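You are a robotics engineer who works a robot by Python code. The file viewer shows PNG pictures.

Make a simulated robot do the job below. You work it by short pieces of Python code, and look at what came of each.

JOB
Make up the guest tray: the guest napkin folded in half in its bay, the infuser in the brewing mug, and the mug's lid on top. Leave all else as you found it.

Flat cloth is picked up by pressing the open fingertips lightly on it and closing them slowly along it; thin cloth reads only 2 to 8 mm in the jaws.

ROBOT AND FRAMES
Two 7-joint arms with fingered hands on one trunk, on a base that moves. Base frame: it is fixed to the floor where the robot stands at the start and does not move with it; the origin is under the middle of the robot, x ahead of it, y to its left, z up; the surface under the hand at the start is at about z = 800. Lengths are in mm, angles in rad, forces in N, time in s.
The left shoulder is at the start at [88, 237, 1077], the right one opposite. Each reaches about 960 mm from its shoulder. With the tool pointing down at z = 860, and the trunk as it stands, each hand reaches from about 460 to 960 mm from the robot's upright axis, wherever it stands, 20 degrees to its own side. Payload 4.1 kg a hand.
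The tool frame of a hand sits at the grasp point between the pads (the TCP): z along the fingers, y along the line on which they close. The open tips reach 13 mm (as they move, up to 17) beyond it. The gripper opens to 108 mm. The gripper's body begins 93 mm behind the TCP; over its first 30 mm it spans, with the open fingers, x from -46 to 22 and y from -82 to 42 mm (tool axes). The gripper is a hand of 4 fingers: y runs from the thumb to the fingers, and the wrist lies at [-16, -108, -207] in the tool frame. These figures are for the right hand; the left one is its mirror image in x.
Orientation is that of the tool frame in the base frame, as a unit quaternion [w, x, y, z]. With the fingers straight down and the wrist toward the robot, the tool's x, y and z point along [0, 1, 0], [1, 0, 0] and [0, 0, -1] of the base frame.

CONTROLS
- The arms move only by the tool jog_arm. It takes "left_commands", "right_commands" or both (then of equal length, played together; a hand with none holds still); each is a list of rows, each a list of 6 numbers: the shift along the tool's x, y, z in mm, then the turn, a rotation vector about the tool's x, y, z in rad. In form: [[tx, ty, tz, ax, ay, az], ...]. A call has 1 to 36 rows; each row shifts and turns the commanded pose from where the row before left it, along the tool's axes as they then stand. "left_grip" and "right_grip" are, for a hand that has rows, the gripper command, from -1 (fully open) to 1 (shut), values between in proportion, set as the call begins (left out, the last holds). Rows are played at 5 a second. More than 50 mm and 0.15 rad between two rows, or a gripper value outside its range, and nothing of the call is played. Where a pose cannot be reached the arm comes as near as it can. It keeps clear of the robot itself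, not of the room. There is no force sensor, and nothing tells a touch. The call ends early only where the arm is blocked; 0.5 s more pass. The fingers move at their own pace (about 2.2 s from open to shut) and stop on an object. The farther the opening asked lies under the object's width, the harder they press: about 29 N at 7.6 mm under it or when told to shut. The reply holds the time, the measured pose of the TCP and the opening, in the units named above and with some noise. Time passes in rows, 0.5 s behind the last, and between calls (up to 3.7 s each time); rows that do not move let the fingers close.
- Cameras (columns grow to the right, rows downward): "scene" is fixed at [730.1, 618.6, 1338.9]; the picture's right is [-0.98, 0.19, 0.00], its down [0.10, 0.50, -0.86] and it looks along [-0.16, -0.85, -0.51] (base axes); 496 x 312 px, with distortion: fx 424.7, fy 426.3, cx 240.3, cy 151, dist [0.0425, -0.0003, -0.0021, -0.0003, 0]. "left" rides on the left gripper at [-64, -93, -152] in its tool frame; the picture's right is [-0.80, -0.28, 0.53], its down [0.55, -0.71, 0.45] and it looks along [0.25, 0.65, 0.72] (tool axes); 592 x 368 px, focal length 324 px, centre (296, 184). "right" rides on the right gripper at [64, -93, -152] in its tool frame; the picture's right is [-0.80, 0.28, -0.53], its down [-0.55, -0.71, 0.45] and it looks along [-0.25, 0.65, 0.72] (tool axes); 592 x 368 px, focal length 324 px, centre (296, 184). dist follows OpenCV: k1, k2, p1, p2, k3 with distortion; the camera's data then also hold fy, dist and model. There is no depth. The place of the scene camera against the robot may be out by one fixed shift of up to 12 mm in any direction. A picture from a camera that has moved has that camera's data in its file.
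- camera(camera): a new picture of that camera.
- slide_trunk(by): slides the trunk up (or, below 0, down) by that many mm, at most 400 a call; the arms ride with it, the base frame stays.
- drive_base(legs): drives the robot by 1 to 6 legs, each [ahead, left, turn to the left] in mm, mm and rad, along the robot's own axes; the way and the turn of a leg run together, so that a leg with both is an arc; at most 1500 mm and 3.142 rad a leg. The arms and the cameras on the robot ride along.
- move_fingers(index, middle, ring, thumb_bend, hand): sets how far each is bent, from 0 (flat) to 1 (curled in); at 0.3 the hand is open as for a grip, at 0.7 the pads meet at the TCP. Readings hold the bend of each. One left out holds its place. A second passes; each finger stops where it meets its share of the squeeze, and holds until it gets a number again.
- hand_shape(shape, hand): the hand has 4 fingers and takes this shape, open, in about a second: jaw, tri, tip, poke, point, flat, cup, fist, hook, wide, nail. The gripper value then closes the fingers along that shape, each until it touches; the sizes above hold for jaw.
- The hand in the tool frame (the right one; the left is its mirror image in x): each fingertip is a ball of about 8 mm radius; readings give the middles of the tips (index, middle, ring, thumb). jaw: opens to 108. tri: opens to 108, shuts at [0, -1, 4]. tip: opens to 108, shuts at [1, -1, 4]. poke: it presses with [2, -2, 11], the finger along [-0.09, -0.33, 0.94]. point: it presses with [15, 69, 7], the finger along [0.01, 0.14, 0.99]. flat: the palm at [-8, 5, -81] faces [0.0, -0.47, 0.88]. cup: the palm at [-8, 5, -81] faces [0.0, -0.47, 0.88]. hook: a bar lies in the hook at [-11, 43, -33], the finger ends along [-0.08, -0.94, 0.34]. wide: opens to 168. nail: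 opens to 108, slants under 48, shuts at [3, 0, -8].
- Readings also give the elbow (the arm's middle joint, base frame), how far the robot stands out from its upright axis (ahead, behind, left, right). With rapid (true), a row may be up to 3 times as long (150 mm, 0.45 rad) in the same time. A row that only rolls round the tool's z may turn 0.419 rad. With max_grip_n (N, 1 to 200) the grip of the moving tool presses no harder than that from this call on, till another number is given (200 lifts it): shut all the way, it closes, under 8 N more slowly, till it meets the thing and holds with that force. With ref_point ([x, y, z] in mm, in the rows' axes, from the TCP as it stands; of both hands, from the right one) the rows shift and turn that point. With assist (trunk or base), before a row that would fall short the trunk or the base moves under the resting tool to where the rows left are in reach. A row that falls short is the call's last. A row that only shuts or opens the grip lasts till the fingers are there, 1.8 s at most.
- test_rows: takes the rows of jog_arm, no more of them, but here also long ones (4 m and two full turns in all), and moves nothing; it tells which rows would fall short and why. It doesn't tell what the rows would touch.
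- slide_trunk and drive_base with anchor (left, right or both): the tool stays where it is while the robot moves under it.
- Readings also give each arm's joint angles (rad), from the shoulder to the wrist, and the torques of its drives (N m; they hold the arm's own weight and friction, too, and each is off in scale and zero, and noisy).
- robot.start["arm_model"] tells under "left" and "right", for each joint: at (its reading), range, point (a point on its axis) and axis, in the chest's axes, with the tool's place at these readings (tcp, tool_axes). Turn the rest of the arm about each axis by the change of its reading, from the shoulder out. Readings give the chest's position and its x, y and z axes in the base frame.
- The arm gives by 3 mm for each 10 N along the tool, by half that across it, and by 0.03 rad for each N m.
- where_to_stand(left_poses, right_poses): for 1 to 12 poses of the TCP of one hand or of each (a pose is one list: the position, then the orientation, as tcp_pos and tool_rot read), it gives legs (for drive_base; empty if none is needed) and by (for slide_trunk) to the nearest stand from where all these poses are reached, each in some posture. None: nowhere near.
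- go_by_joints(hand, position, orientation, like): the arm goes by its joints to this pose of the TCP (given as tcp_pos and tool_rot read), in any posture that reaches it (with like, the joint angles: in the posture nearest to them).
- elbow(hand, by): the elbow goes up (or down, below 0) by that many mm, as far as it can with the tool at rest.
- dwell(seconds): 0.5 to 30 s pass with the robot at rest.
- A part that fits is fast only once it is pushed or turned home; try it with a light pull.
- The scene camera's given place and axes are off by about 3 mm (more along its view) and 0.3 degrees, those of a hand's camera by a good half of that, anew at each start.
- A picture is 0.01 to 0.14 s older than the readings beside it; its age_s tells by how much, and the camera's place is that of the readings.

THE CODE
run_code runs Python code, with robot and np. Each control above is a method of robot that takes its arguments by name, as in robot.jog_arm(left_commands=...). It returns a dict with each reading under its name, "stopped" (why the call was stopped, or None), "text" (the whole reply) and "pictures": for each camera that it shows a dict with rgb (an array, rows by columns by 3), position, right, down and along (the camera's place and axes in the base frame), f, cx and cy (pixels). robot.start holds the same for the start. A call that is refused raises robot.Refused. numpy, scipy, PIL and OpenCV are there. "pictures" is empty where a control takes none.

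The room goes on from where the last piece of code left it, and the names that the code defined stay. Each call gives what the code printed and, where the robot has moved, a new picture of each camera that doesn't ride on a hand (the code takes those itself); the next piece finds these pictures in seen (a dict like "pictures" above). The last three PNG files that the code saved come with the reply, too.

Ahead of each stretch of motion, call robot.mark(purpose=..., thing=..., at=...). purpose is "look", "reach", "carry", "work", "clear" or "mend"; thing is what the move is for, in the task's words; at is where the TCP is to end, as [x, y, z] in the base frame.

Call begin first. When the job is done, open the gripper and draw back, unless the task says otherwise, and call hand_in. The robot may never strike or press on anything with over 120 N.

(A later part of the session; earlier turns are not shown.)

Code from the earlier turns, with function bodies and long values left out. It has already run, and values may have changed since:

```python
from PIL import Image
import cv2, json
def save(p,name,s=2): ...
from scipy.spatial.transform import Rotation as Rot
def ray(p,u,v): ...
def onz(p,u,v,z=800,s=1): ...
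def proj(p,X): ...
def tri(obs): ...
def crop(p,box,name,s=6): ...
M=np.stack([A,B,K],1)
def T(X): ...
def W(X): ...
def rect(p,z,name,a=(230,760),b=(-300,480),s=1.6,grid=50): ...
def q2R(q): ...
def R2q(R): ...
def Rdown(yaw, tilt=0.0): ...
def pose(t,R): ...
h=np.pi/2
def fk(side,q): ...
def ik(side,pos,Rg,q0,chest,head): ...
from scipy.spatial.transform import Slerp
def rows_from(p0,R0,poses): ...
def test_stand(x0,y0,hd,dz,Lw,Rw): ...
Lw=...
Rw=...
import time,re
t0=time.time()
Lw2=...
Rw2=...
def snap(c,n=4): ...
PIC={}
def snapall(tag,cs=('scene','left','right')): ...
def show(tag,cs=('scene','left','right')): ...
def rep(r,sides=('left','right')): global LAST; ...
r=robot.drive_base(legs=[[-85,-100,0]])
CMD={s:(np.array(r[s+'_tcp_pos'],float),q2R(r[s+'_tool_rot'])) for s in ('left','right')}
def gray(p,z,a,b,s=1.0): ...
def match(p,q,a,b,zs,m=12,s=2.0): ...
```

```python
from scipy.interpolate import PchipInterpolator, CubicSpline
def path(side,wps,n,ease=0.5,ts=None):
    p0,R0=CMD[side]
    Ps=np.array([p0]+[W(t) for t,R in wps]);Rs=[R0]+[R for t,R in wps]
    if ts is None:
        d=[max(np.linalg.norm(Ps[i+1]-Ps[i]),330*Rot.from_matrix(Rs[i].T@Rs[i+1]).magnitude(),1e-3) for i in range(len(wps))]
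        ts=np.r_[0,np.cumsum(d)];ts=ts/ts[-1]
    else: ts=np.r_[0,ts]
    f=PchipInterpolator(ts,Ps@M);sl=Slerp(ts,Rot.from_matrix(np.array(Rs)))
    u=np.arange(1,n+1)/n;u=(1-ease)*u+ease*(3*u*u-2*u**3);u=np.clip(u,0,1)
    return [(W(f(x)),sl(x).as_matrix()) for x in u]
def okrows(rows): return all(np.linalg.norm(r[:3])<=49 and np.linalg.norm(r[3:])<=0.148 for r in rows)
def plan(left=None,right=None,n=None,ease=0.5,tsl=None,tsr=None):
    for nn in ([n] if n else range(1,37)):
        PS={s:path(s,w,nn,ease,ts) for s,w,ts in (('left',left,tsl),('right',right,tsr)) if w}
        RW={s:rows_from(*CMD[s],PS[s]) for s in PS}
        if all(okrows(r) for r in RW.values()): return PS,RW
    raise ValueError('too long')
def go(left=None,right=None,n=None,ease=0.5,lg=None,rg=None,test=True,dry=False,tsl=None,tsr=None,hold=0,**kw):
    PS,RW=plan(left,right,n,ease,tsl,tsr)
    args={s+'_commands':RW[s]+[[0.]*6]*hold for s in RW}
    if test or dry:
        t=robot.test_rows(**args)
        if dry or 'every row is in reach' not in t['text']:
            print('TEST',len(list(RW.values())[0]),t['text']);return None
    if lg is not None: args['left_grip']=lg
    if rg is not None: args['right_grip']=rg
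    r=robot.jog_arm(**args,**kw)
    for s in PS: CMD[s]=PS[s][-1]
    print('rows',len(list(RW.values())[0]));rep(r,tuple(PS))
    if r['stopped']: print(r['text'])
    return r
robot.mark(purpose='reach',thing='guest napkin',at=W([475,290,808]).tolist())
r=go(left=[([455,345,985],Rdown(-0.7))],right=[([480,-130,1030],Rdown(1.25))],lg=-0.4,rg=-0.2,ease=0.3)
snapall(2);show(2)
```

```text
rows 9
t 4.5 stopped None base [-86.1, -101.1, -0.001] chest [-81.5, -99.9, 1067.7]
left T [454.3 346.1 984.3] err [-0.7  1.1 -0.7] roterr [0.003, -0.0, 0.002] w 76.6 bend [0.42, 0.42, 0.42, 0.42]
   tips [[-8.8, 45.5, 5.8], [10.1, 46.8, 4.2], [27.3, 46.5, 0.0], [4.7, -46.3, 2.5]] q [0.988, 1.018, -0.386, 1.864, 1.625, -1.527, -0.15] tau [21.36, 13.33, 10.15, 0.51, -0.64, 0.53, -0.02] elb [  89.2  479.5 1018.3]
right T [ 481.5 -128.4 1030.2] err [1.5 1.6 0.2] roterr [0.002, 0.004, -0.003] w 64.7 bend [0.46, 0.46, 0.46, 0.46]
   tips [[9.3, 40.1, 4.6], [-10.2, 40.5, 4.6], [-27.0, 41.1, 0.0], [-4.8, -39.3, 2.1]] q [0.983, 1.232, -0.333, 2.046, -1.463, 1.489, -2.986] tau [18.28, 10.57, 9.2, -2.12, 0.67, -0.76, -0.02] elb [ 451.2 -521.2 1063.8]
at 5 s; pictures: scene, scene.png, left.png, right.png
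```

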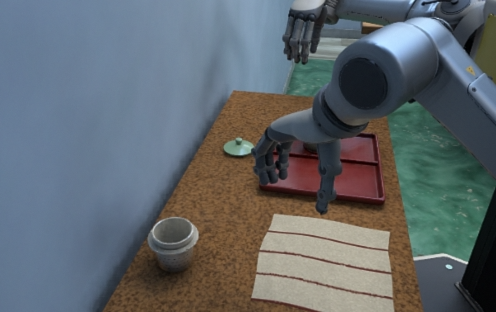

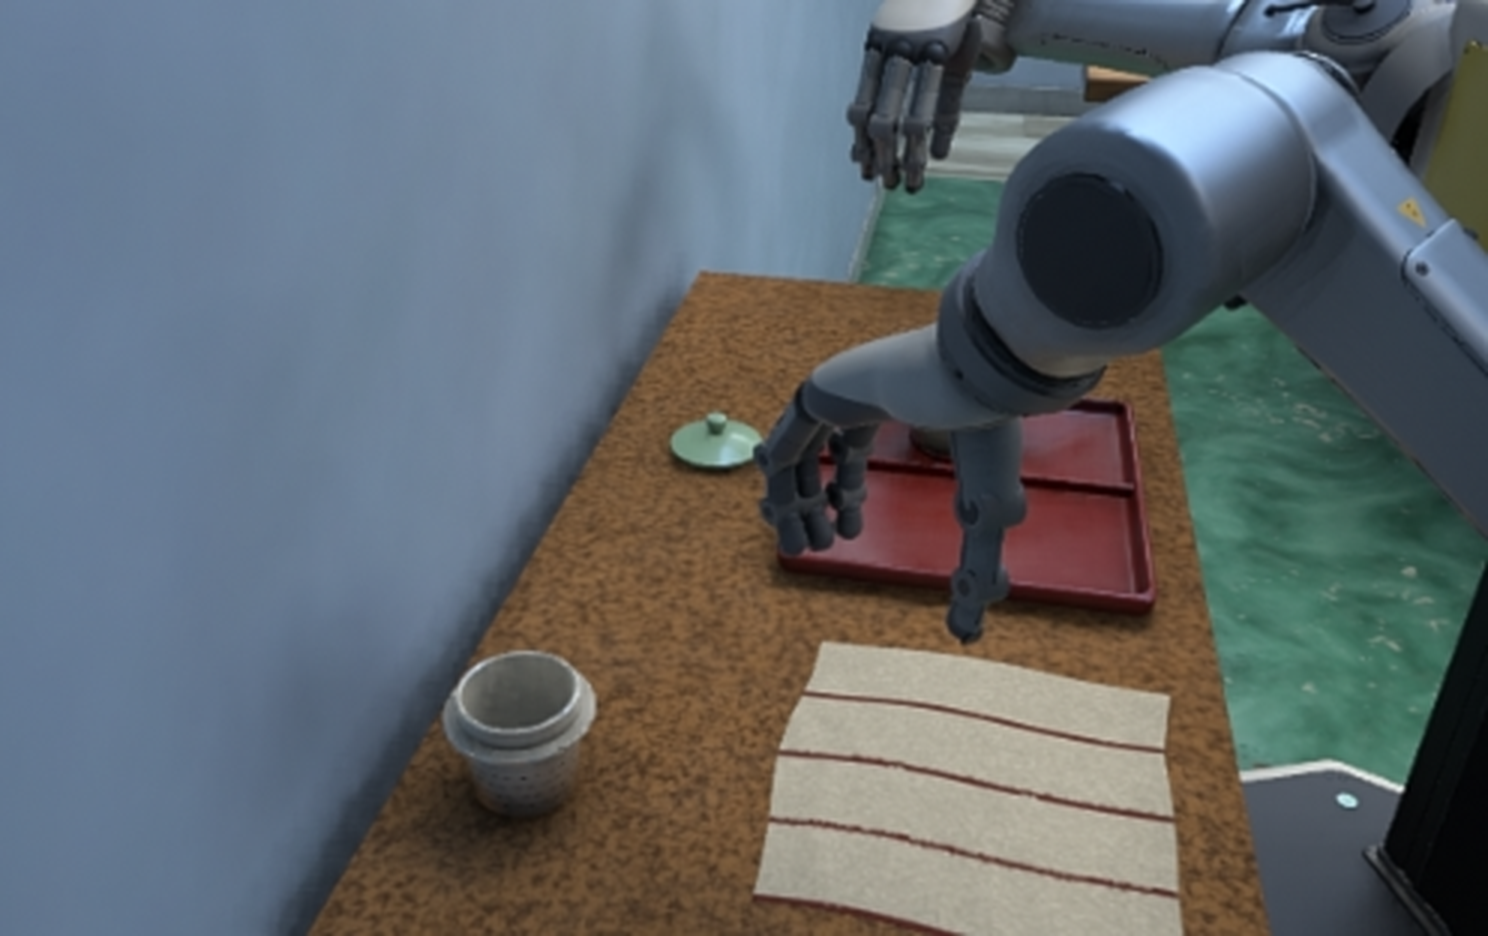

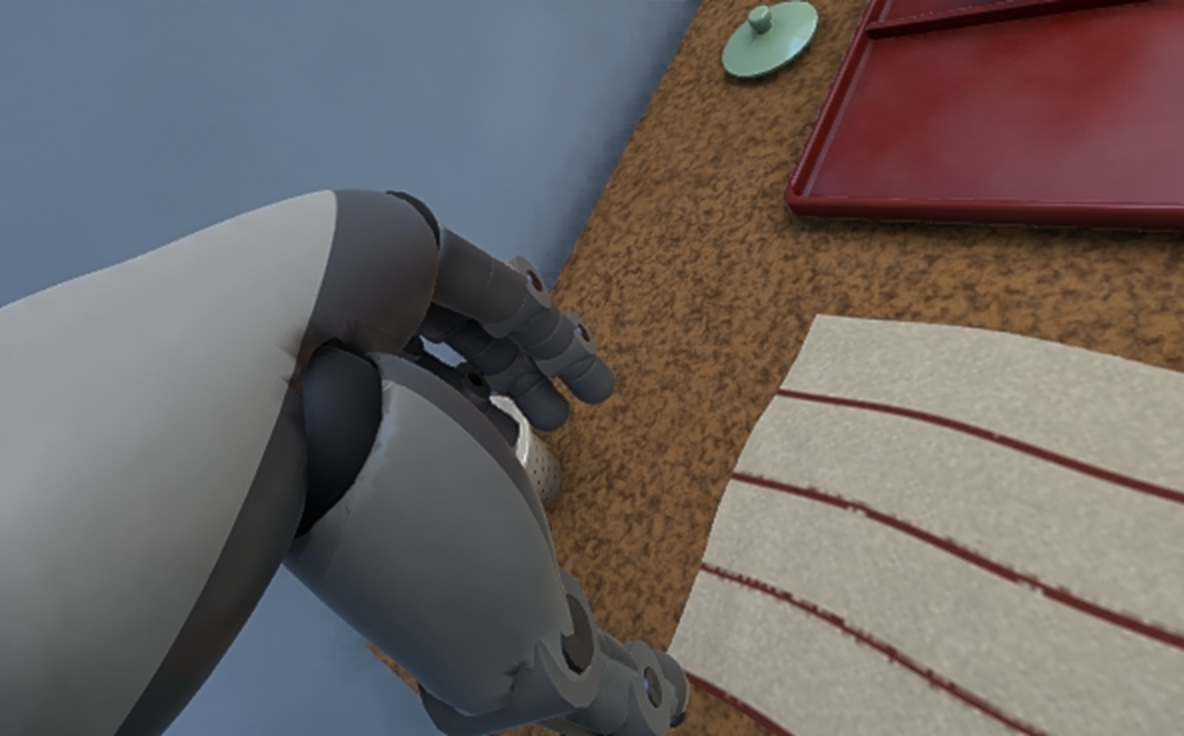

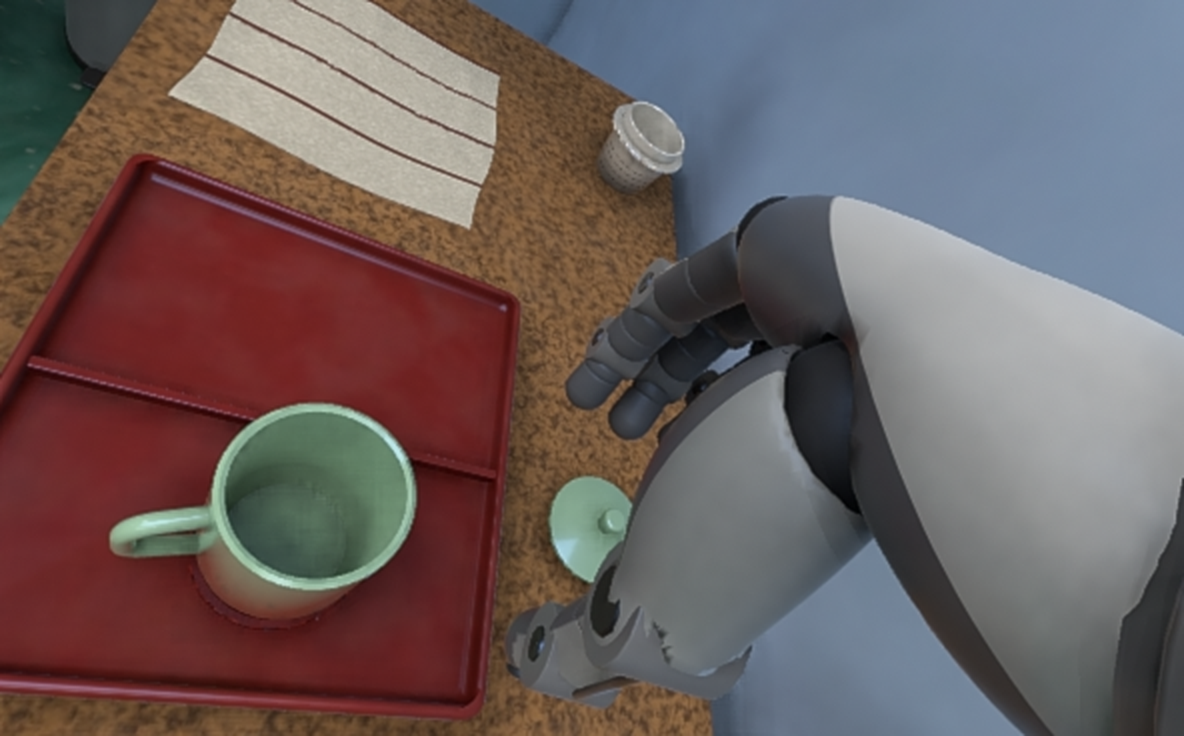

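```python
zs=[794,797,800,803,806]
print('L1-L2',match(PIC[1,'left'],PIC[2,'left'],(530,600),(160,260),zs))
print('R1-R2',match(PIC[1,'right'],PIC[2,'right'],(562,590),(0,100),zs))
print('L2-R2',match(PIC[2,'left'],PIC[2,'right'],(400,520),(135,172),zs))
print('L2-R2 b',match(PIC[2,'left'],PIC[2,'right'],(530,600),(140,260),zs))
print('S-L2',match(PIC[2,'scene'],PIC[2,'left'],(530,600),(160,260),zs))
print('S-R2',match(PIC[2,'scene'],PIC[2,'right'],(530,600),(140,260),zs))
rect(PIC[2,'right'],800,'a.png',a=(260,580),b=(-230,430),s=2.2);rect(PIC[2,'left'],800,'b.png',a=(260,580),b=(-230,430),s=2.2);
crop(PIC[2,'right'],(0,60,300,368),'c.png',4)
```

```text
L1-L2 [(794, 0.63, 1.5, 1.9), (797, 0.62, 1.3, 2.7), (800, 0.62, 1.0, 3.5), (803, 0.61, 0.8, 4.3), (806, 0.61, 0.5, 5.1)]
R1-R2 [(794, 0.28, -2.4, -2.5), (797, 0.28, -3.5, -2.9), (800, 0.28, -4.6, -3.3), (803, 0.28, -5.7, -3.8), (806, 0.27, -6.8, -4.3)]
L2-R2 [(794, 0.9, -0.7, 9.1), (797, 0.86, -0.2, 4.5), (800, 0.84, 0.3, -0.1), (803, 0.86, 0.7, -4.7), (806, 0.86, 1.2, -9.1)]
L2-R2 b [(794, 0.88, -3.2, 8.0), (797, 0.89, -2.6, 3.6), (800, 0.89, -2.0, -0.9), (803, 0.9, -1.4, -5.4), (806, 0.9, -0.8, -9.9)]
S-L2 [(794, 0.9, 1.0, 3.5), (797, 0.9, -0.2, 1.2), (800, 0.91, -1.5, -1.1), (803, 0.91, -2.7, -3.4), (806, 0.92, -3.9, -5.7)]
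S-R2 [(794, 0.95, -2.1, 11.2), (797, 0.95, -2.8, 4.5), (800, 0.94, -3.4, -2.2), (803, 0.93, -4.0, -8.9), (806, 0.39, -5.0, -12.0)]
at 5 s; pictures: a.png, b.png, c.png
```

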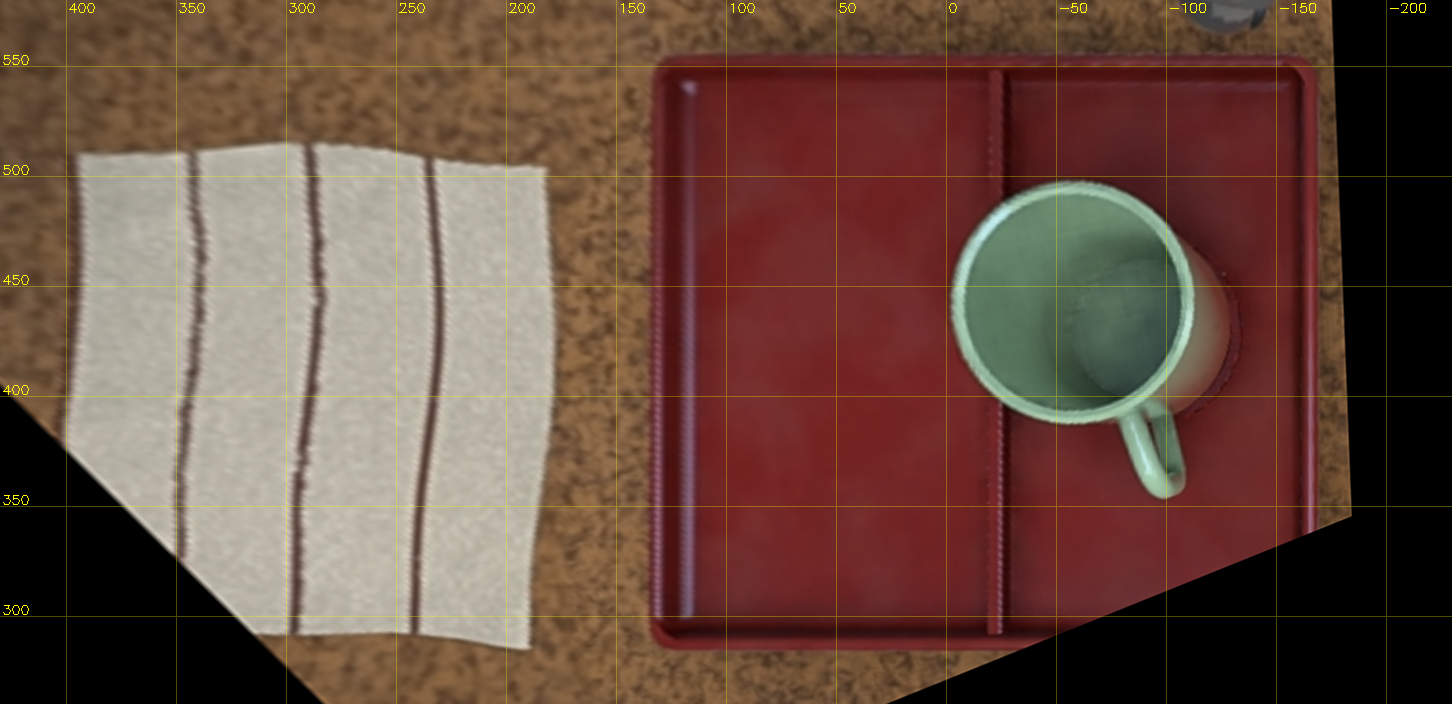

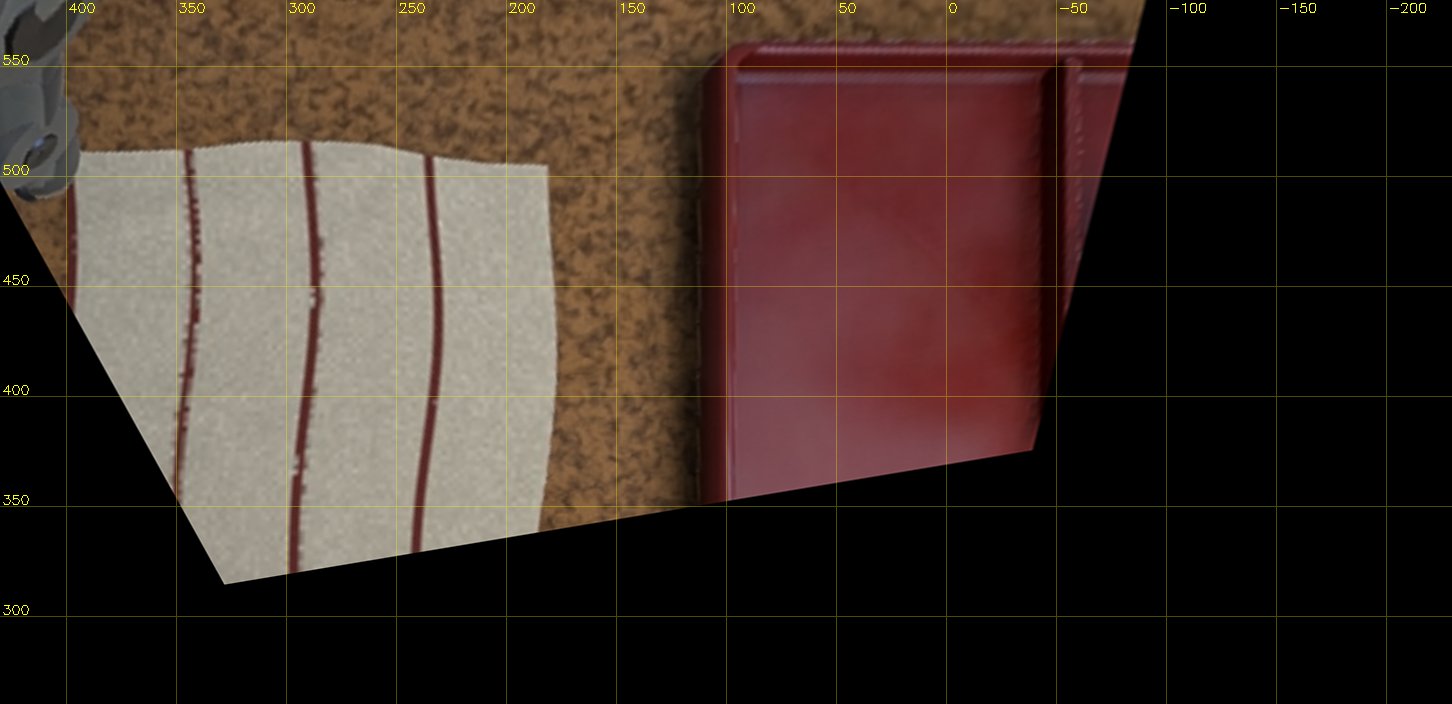

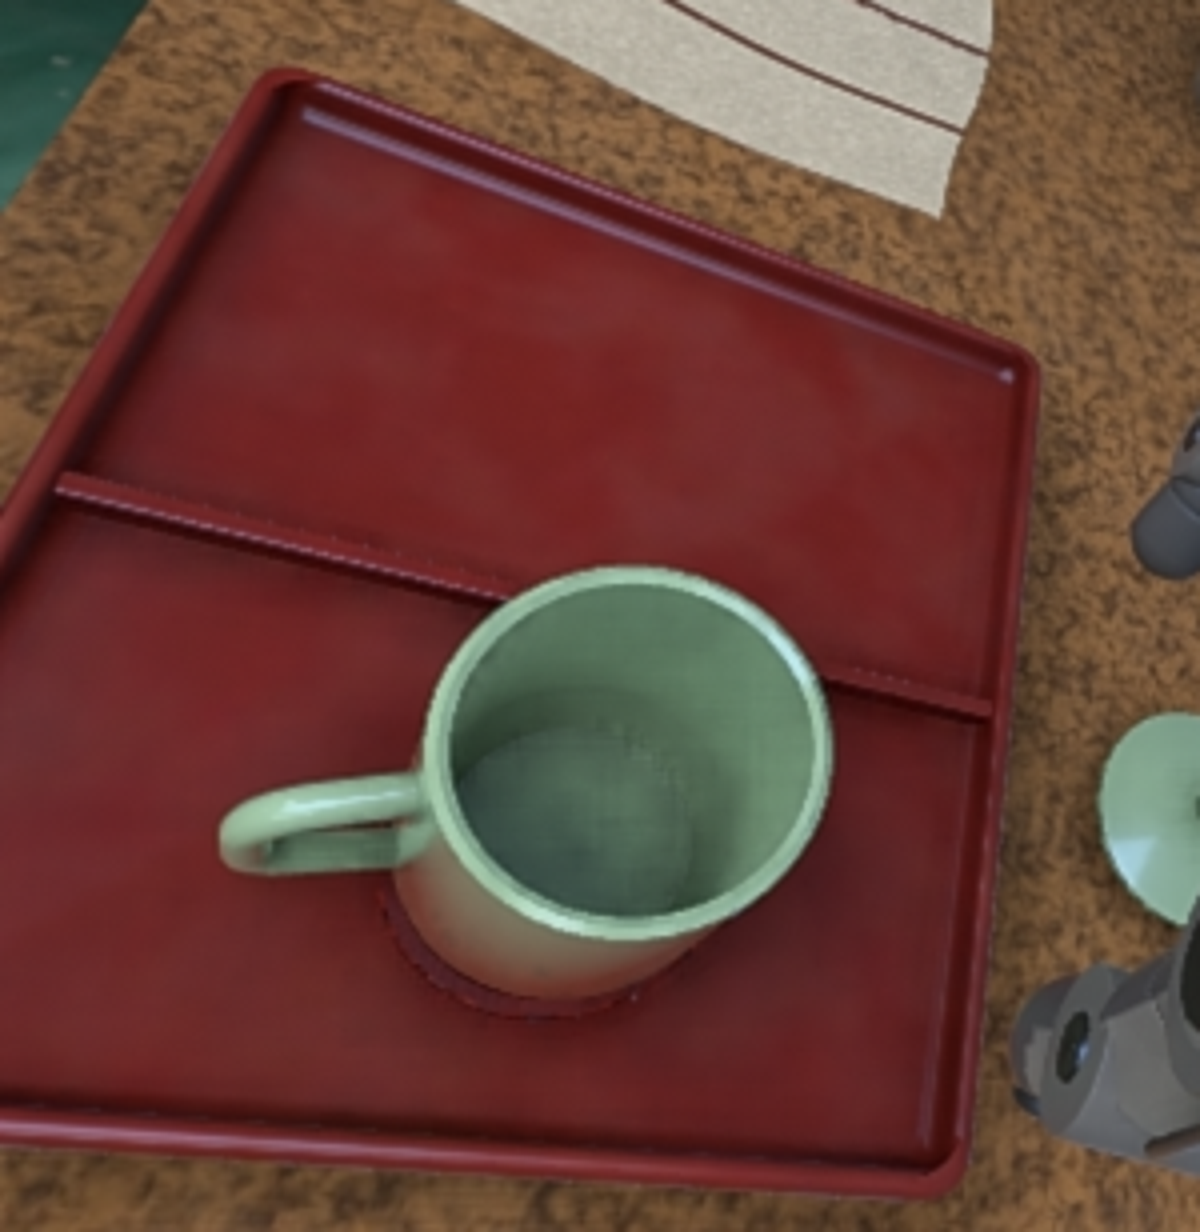

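```python
RL=Rdown(-h+0.04,-0.035);RR=Rdown(h-0.12,0.035)
robot.mark(purpose='reach',thing='guest napkin',at=W([478,290,812]).tolist())
r=go(left=[([474,305,915],Rdown(-1.35)),([478,290,842],RL)],right=[([365,130,975],Rdown(1.38)),([328,280,890],Rdown(h-0.12,0.02)),([326,298,842],RR)],lg=0.0,rg=0.0,n=18,ease=0.6)
snapall(3);show(3)
```

```text
rows 18
t 9.1 stopped None base [-86.1, -101.1, -0.001] chest [-81.6, -98.6, 1068.2]
left T [478.5 290.9 843.4] err [0.5 0.9 1.4] roterr [-0.002, 0.002, 0.0] w 54.6 bend [0.5, 0.5, 0.5, 0.49]
   tips [[-9.1, 34.4, 4.5], [9.6, 34.2, 3.2], [26.6, 36.6, -0.1], [2.8, -35.0, 4.5]] q [0.969, 0.742, -0.51, 1.545, 1.784, -1.712, -1.026] tau [24.84, 11.04, 8.52, 2.18, -0.04, 0.1, -0.05] elb [157.7 424.9 954. ]
right T [327.6 297.7 843.6] err [ 1.6 -0.3  1.6] roterr [-0.003, 0.0, -0.0] w 54.4 bend [0.5, 0.5, 0.5, 0.49]
   tips [[8.8, 35.1, 3.7], [-9.9, 33.4, 4.2], [-26.7, 36.0, -0.5], [-2.6, -34.6, 2.9]] q [1.405, 0.222, -1.107, 1.52, -2.077, 1.122, -2.632] tau [25.02, 5.3, 11.89, 1.81, 0.55, -0.65, -0.05] elb [ 465.5 -123.9 1023.3]
at 9 s; pictures: scene, scene.png, left.png, right.png
```

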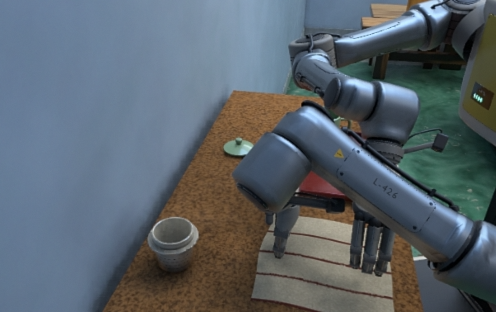

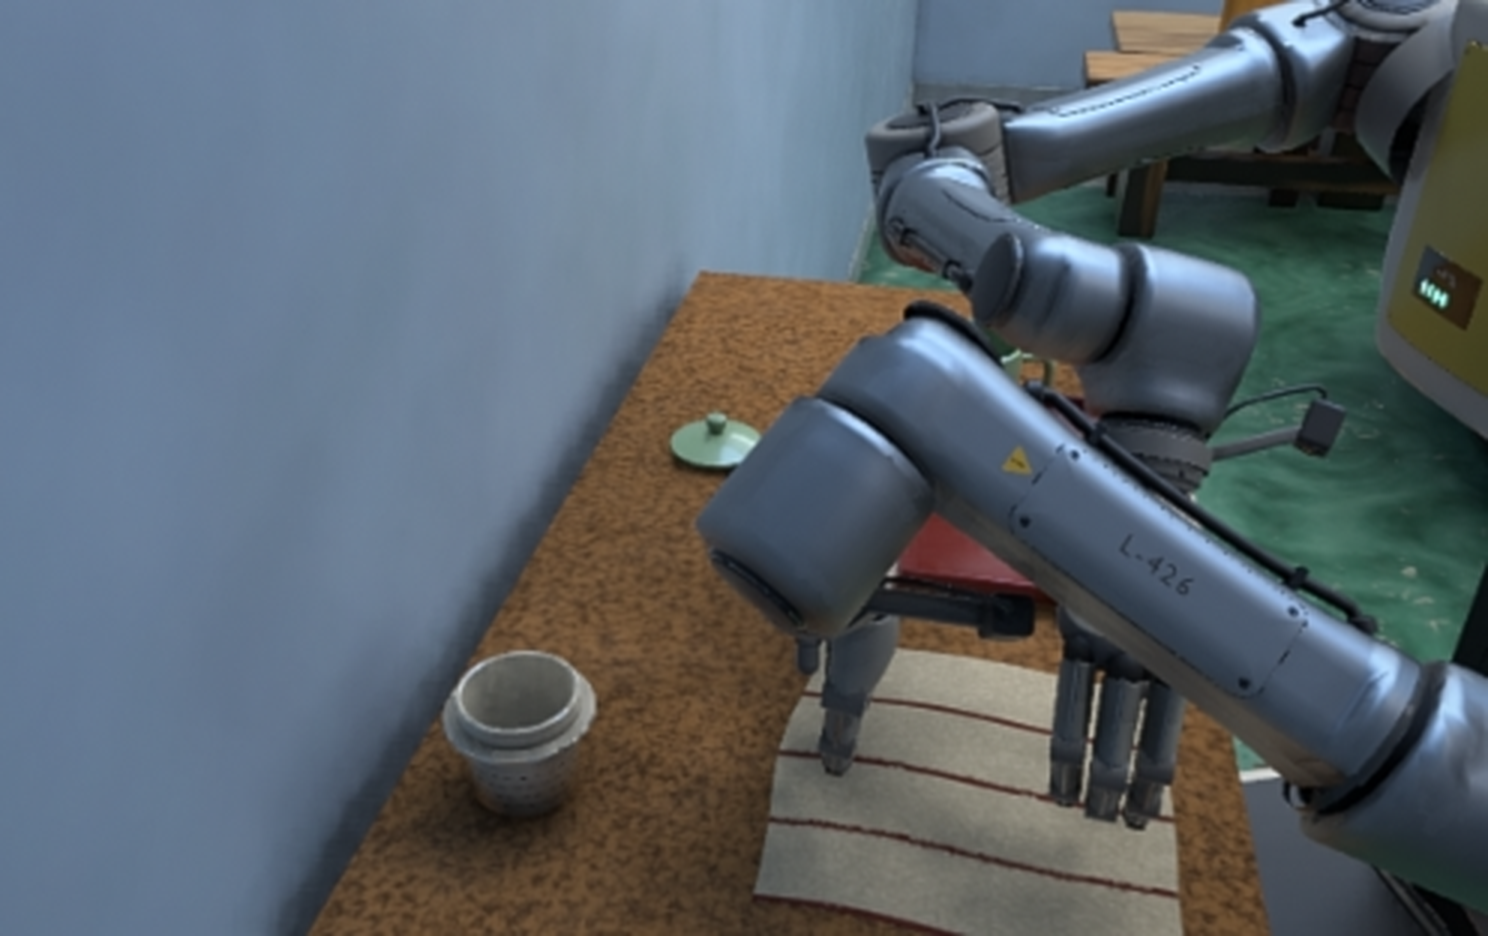

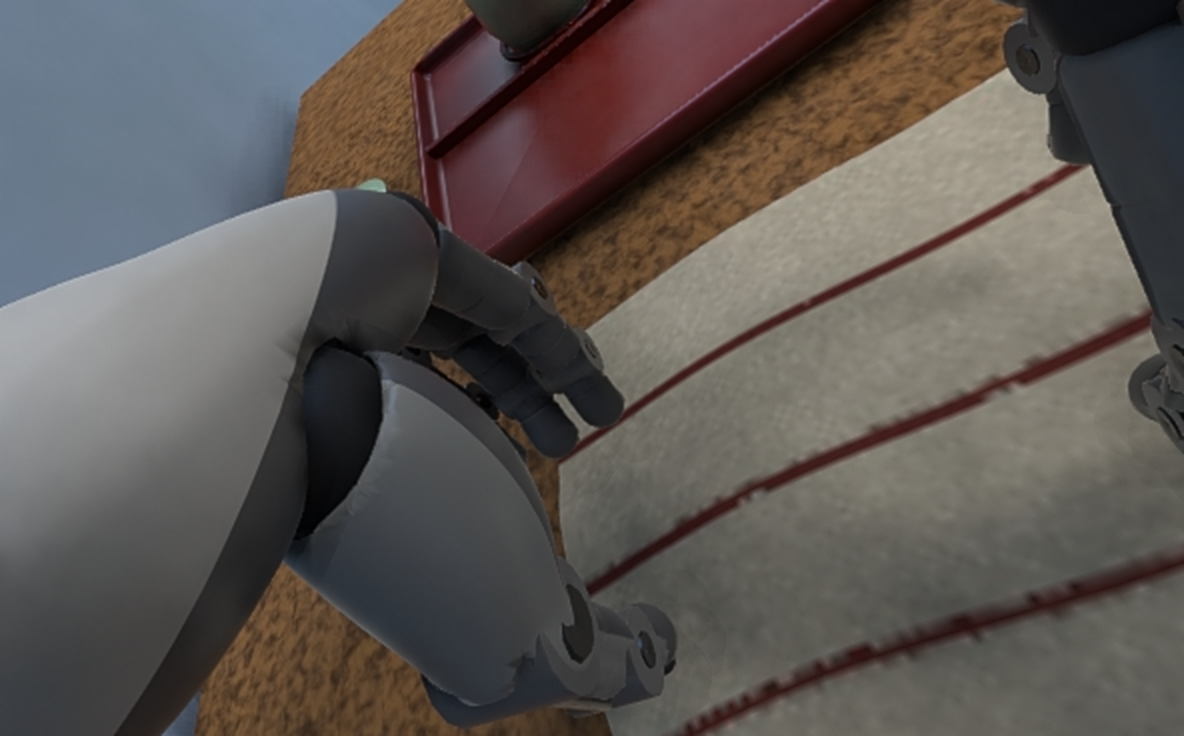

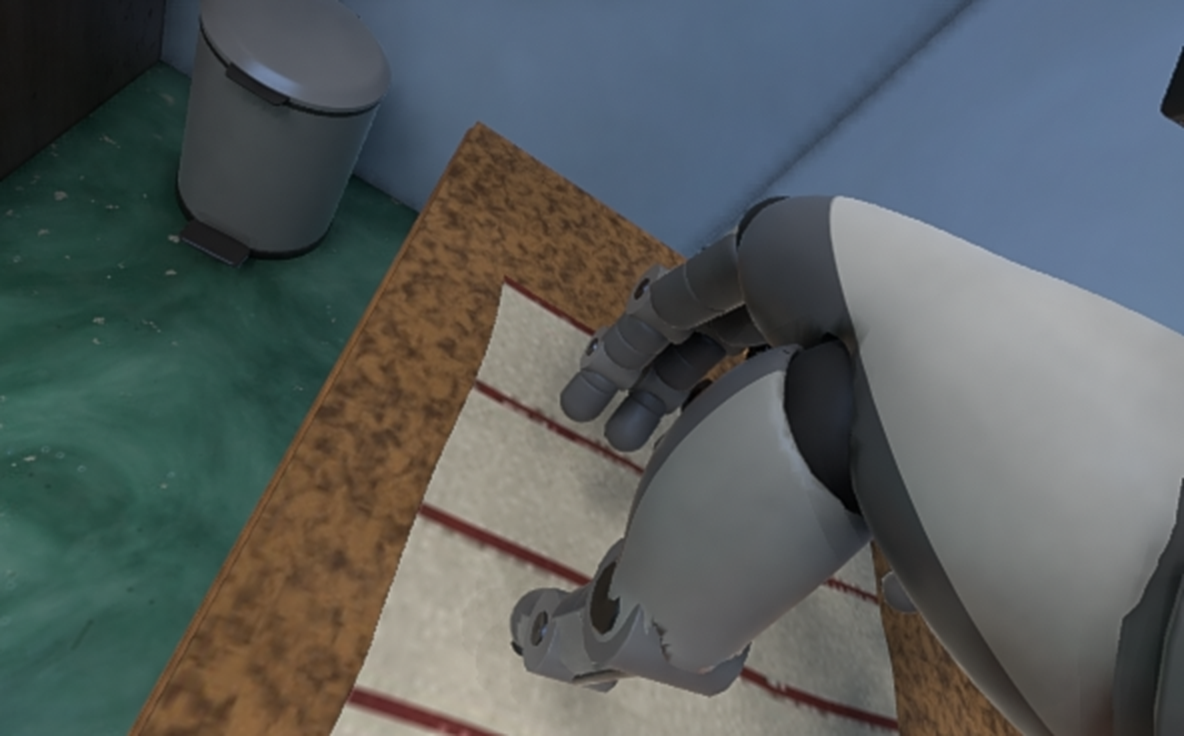

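```python
def tipsT(r,s):
    p=np.array(r[s+'_tcp_pos']);R=q2R(r[s+'_tool_rot']);return T(p+np.array(r[s+'_fingertips'])@R.T)
for s in ('left','right'): print(s,tipsT(LAST,s))
ims=[]
for c in ('left','right'):
    a=(270,540);b=(160,430);sc=2.6
    im=rect(PIC[3,c],801,None,a,b,sc)
    for s in ('left','right'):
        for t in tipsT(LAST,s): cv2.circle(im,(int((b[1]-t[1])*sc),int((a[1]-t[0])*sc)),4,(0,255,255),-1)
    ims.append(im)
Image.fromarray(np.hstack(ims)).save('a.png')
def profile(p,a,z=801,b=(160,430)):
    bb=np.arange(b[0],b[1],.25);uv=proj(p,W(np.c_[np.full(len(bb),a),bb,np.full(len(bb),z)])).astype(np.float32)
    v=cv2.remap(p['rgb'],uv[None,:,0],uv[None,:,1],cv2.INTER_LINEAR)[0].astype(float)
    g=v[:,1]/(v[:,0]+1);m=(g>0.85)&(v[:,0]>50)
    return np.round(bb[1:][m[1:]!=m[:-1]],1).tolist()
for key in [(2,'left'),(2,'right'),(3,'left'),(3,'right'),(2,'scene')]:
    for a in (305,326,400,478,500): print(key,a,profile(PIC[key],a))
```

```text
left [[470.7 256.  840.2]
 [489.4 257.  841.4]
 [506.5 255.4 844.8]
 [479.8 325.8 837.6]]
right [[323.1 333.7 841.1]
 [341.5 329.7 840.4]
 [358.5 330.2 845.1]
 [326.1 263.1 839.6]]
(2, 'left') 305 []
(2, 'left') 326 [258.8, 294.2, 299.8, 335.0]
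(2, 'left') 400 [178.2, 231.0, 236.2, 287.8, 293.8, 344.5, 348.5, 376.0]
(2, 'left') 478 [180.8, 231.5, 236.2, 285.5, 291.0, 339.5, 344.5, 395.0]
(2, 'left') 500 [181.8, 233.0, 237.8, 287.0, 292.8, 342.0, 346.2]
(2, 'right') 305 [187.8, 238.5, 242.2, 292.5, 296.8, 327.8]
(2, 'right') 326 [186.8, 238.5, 241.5, 292.2, 296.0, 346.5]
(2, 'right') 400 [177.2, 230.5, 233.5, 286.5, 289.5, 397.2]
(2, 'right') 478 [179.5, 231.2, 232.8, 284.0, 287.2, 338.2, 339.0, 392.2]
(2, 'right') 500 [180.8, 233.0, 234.5, 285.5, 288.8, 393.5]
(3, 'left') 305 [188.0, 224.0, 244.5, 245.0]
(3, 'left') 326 [186.8, 239.8, 244.8, 289.8, 293.8, 294.2]
(3, 'left') 400 [177.8, 231.8, 237.0, 289.8, 295.5, 347.5, 350.8, 376.5]
(3, 'left') 478 [180.2, 225.0, 225.5, 226.8, 227.8, 231.8, 236.8, 287.0, 292.0, 341.5, 346.8, 350.2]
(3, 'left') 500 [213.8, 233.2, 238.2, 288.5, 293.8, 342.8]
(3, 'right') 305 [234.8, 238.8, 244.0, 292.0, 297.8, 344.5, 349.5, 398.5]
(3, 'right') 326 [243.5, 292.0, 297.2, 345.2, 348.8, 398.0]
(3, 'right') 400 [258.2, 404.5]
(3, 'right') 478 [277.8, 284.5, 289.2, 336.8, 341.5, 387.8]
(3, 'right') 500 [283.2, 286.2, 291.0, 339.2, 342.8, 367.5]
(2, 'scene') 305 [189.8, 241.5, 245.8, 295.5, 301.0, 349.0, 354.2, 380.0]
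(2, 'scene') 326 [188.5, 242.0, 246.2, 295.5, 301.0, 349.8, 353.8, 384.5]
(2, 'scene') 400 [179.2, 233.8, 237.8, 290.0, 295.5, 346.5, 349.0, 400.8]
(2, 'scene') 478 [181.2, 233.2, 237.5, 286.8, 291.5, 340.5, 344.8, 395.0]
(2, 'scene') 500 [182.0, 235.0, 239.0, 288.0, 293.5, 342.5, 346.8, 396.5]
at 9 s; pictures: a.png
```

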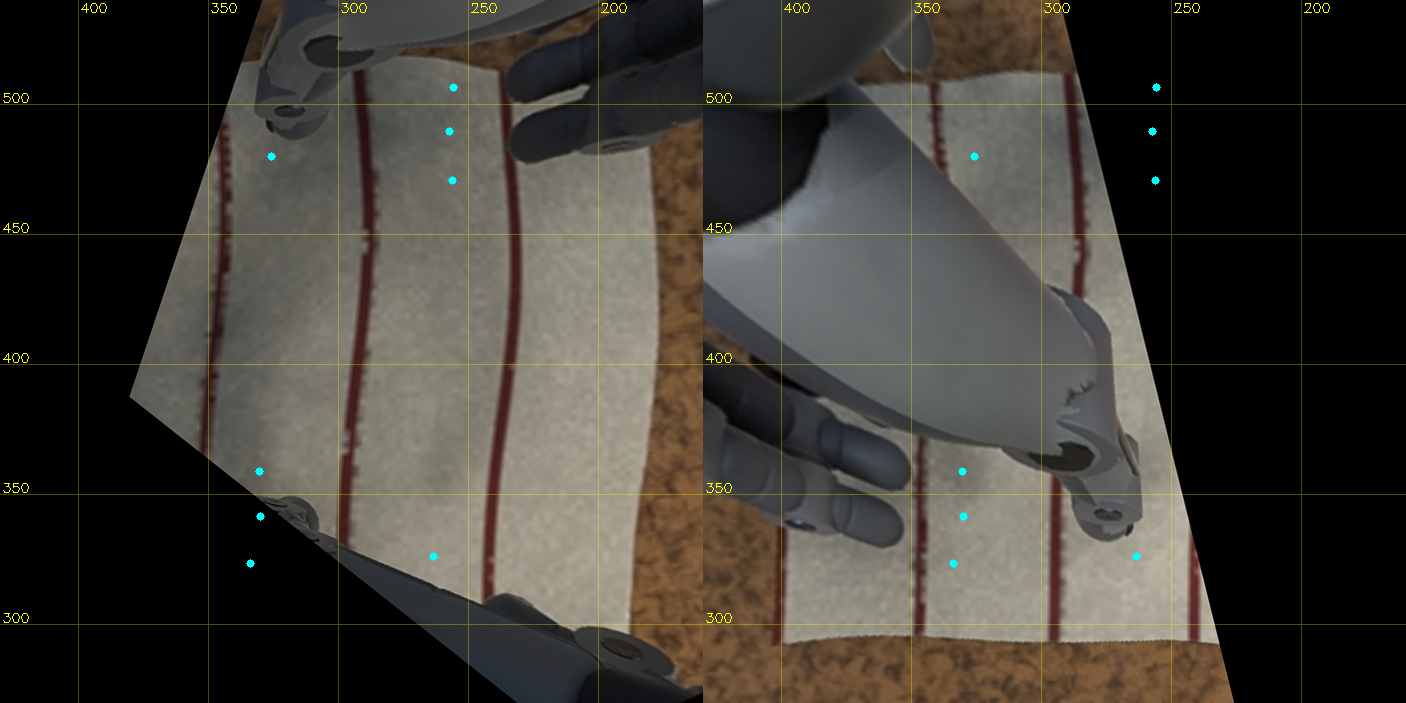

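```python
RL=Rdown(-h+0.04,-0.008);RR=Rdown(h-0.12,0.025)
robot.mark(purpose='reach',thing='guest napkin',at=W([478,290,811]).tolist())
r=go(left=[([478,289.5,810.5],RL)],right=[([325,296.5,810.5],RR)],n=5,ease=0.9)
for s in ('left','right'): print(s,tipsT(LAST,s))
snapall(4);show(4)
```

```text
rows 5
t 10.6 stopped None base [-86.1, -101.1, -0.001] chest [-82.1, -98.8, 1068.3]
left T [478.2 290.2 813.3] err [0.2 0.7 2.8] roterr [-0.001, -0.006, -0.002] w 54.8 bend [0.5, 0.5, 0.5, 0.48]
   tips [[-9.1, 34.4, 4.5], [9.9, 34.2, 3.5], [26.6, 36.6, -0.1], [3.0, -36.6, 3.0]] q [0.935, 0.728, -0.539, 1.552, 1.726, -1.682, -1.052] tau [23.39, 10.4, 8.63, 2.89, -0.01, 0.14, -0.15] elb [152.8 423.7 940.6]
right T [326.5 297.9 813.4] err [1.5 1.4 2.9] roterr [-0.003, 0.003, 0.0] w 54.2 bend [0.5, 0.5, 0.5, 0.49]
   tips [[8.8, 35.1, 3.7], [-9.9, 33.4, 4.2], [-26.7, 36.0, -0.5], [-3.0, -34.8, 1.7]] q [1.372, 0.209, -1.145, 1.504, -2.107, 1.091, -2.634] tau [23.91, 2.97, 10.45, 0.89, 0.66, -0.46, -0.02] elb [ 461.3 -121.4 1009.5]
left [[470.4 255.5 809.1]
 [489.4 256.4 810.2]
 [506.2 254.7 813.9]
 [479.8 326.9 810. ]]
right [[322.  333.9 810.5]
 [340.3 330.  809.9]
 [357.4 330.5 814.5]
 [325.4 263.1 810.9]]
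at 11 s; pictures: scene, scene.png, left.png, right.png
```

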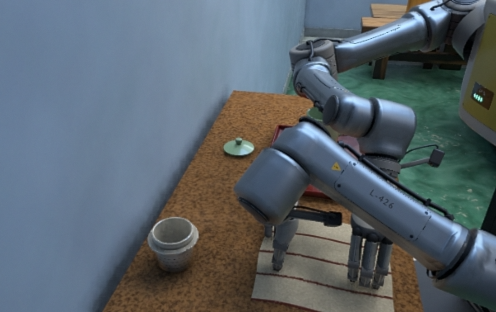

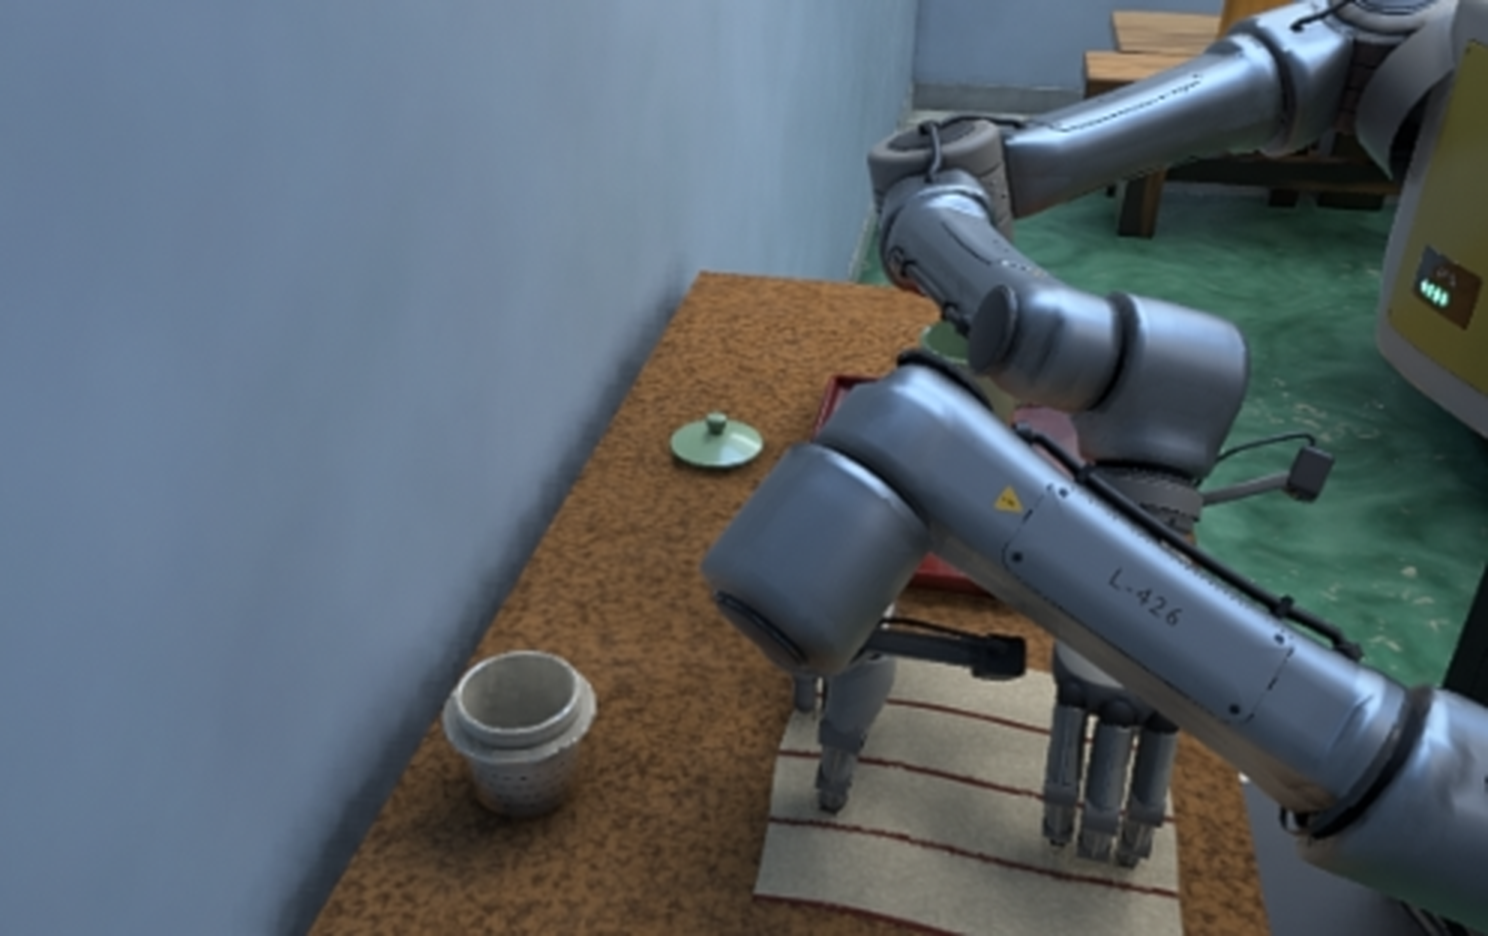

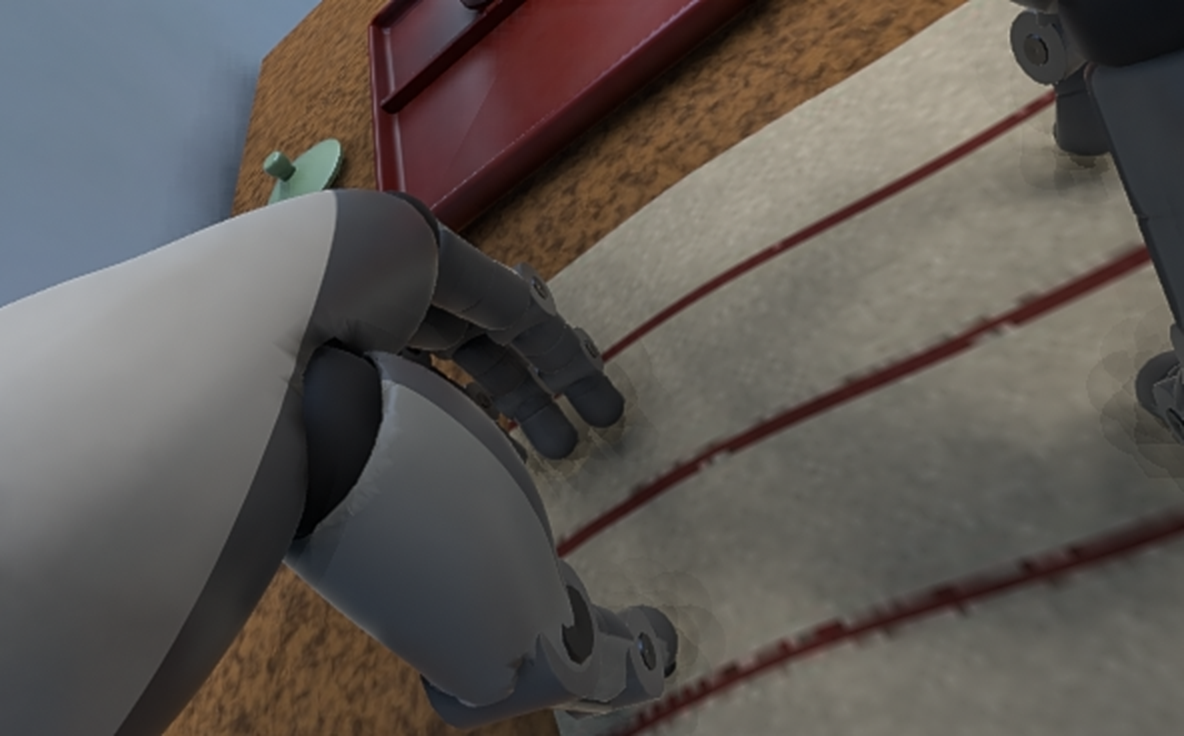

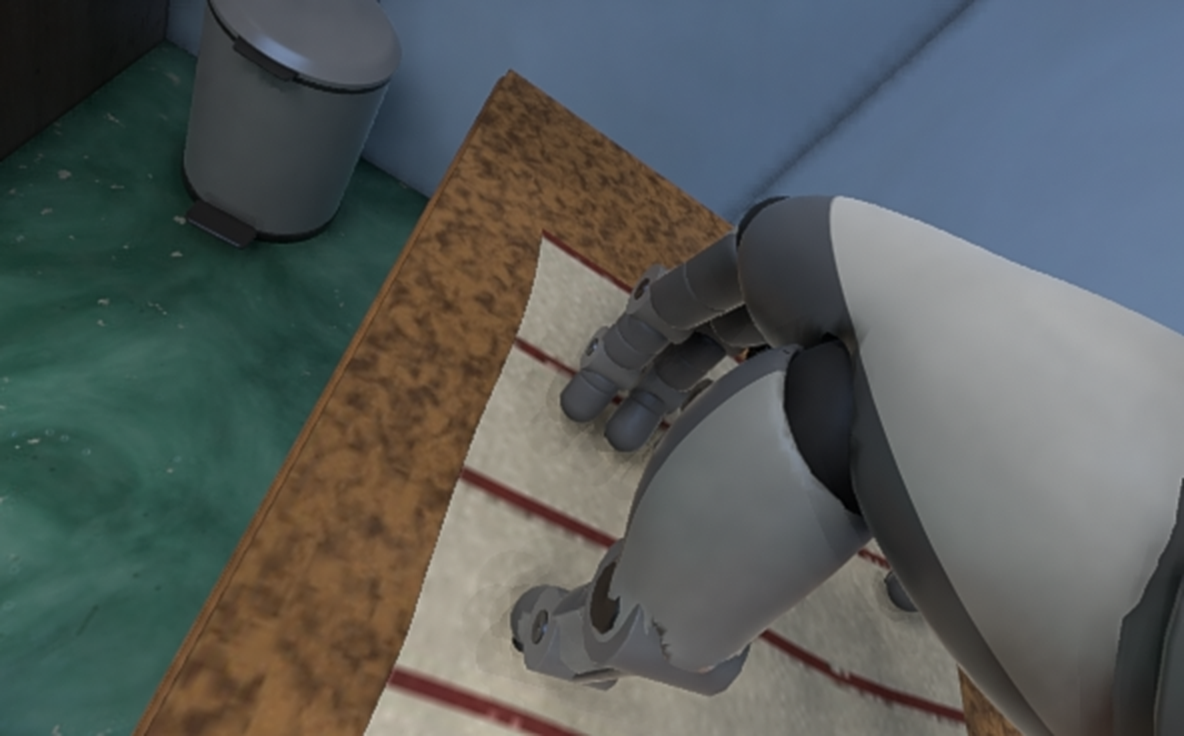

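```python
robot.mark(purpose='work',thing='guest napkin',at=W([478,290,812]).tolist())
r=go(left=[([478,289.5,809.5],RL)],right=[([325,296.3,809.5],RR)],n=2,hold=3,ease=0,lg=0.5,rg=0.5,max_grip_n=7)
for s in ('left','right'): print(s,tipsT(LAST,s))
snapall(5);show(5)
```

```text
rows 2
t 12.1 stopped None base [-86.2, -101.1, -0.001] chest [-82.3, -99.5, 1067.9]
left T [477.4 290.4 812.6] err [-0.6  0.9  3.1] roterr [0.005, -0.005, 0.0] w 27.2 bend [0.64, 0.64, 0.64, 0.6]
   tips [[-8.0, 17.5, 2.5], [10.0, 16.8, 3.3], [26.1, 15.8, -0.1], [0.2, -17.1, 1.5]] q [0.935, 0.728, -0.543, 1.552, 1.724, -1.682, -1.054] tau [21.85, 11.11, 7.96, 2.01, -0.63, -0.1, -0.19] elb [152.8 423.7 940.6]
right T [325.4 296.6 813.8] err [0.4 0.3 4.3] roterr [-0.007, 0.001, 0.0] w 26.8 bend [0.65, 0.62, 0.64, 0.59]
   tips [[8.5, 14.9, 3.3], [-9.6, 19.2, 3.1], [-27.5, 15.6, -0.5], [-0.6, -21.1, 2.2]] q [1.372, 0.209, -1.147, 1.504, -2.105, 1.094, -2.634] tau [22.49, 3.38, 10.04, 1.32, -0.01, -0.93, 0.12] elb [ 461.3 -121.4 1009.5]
left [[470.2 272.6 810.1]
 [488.1 274.1 809.4]
 [504.2 275.7 812.9]
 [477.  307.5 811. ]]
right [[318.7 312.5 810.8]
 [337.2 314.6 811. ]
 [354.5 308.8 814.5]
 [323.5 275.6 811.2]]
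at 12 s; pictures: scene, scene.png, left.png, right.png
```

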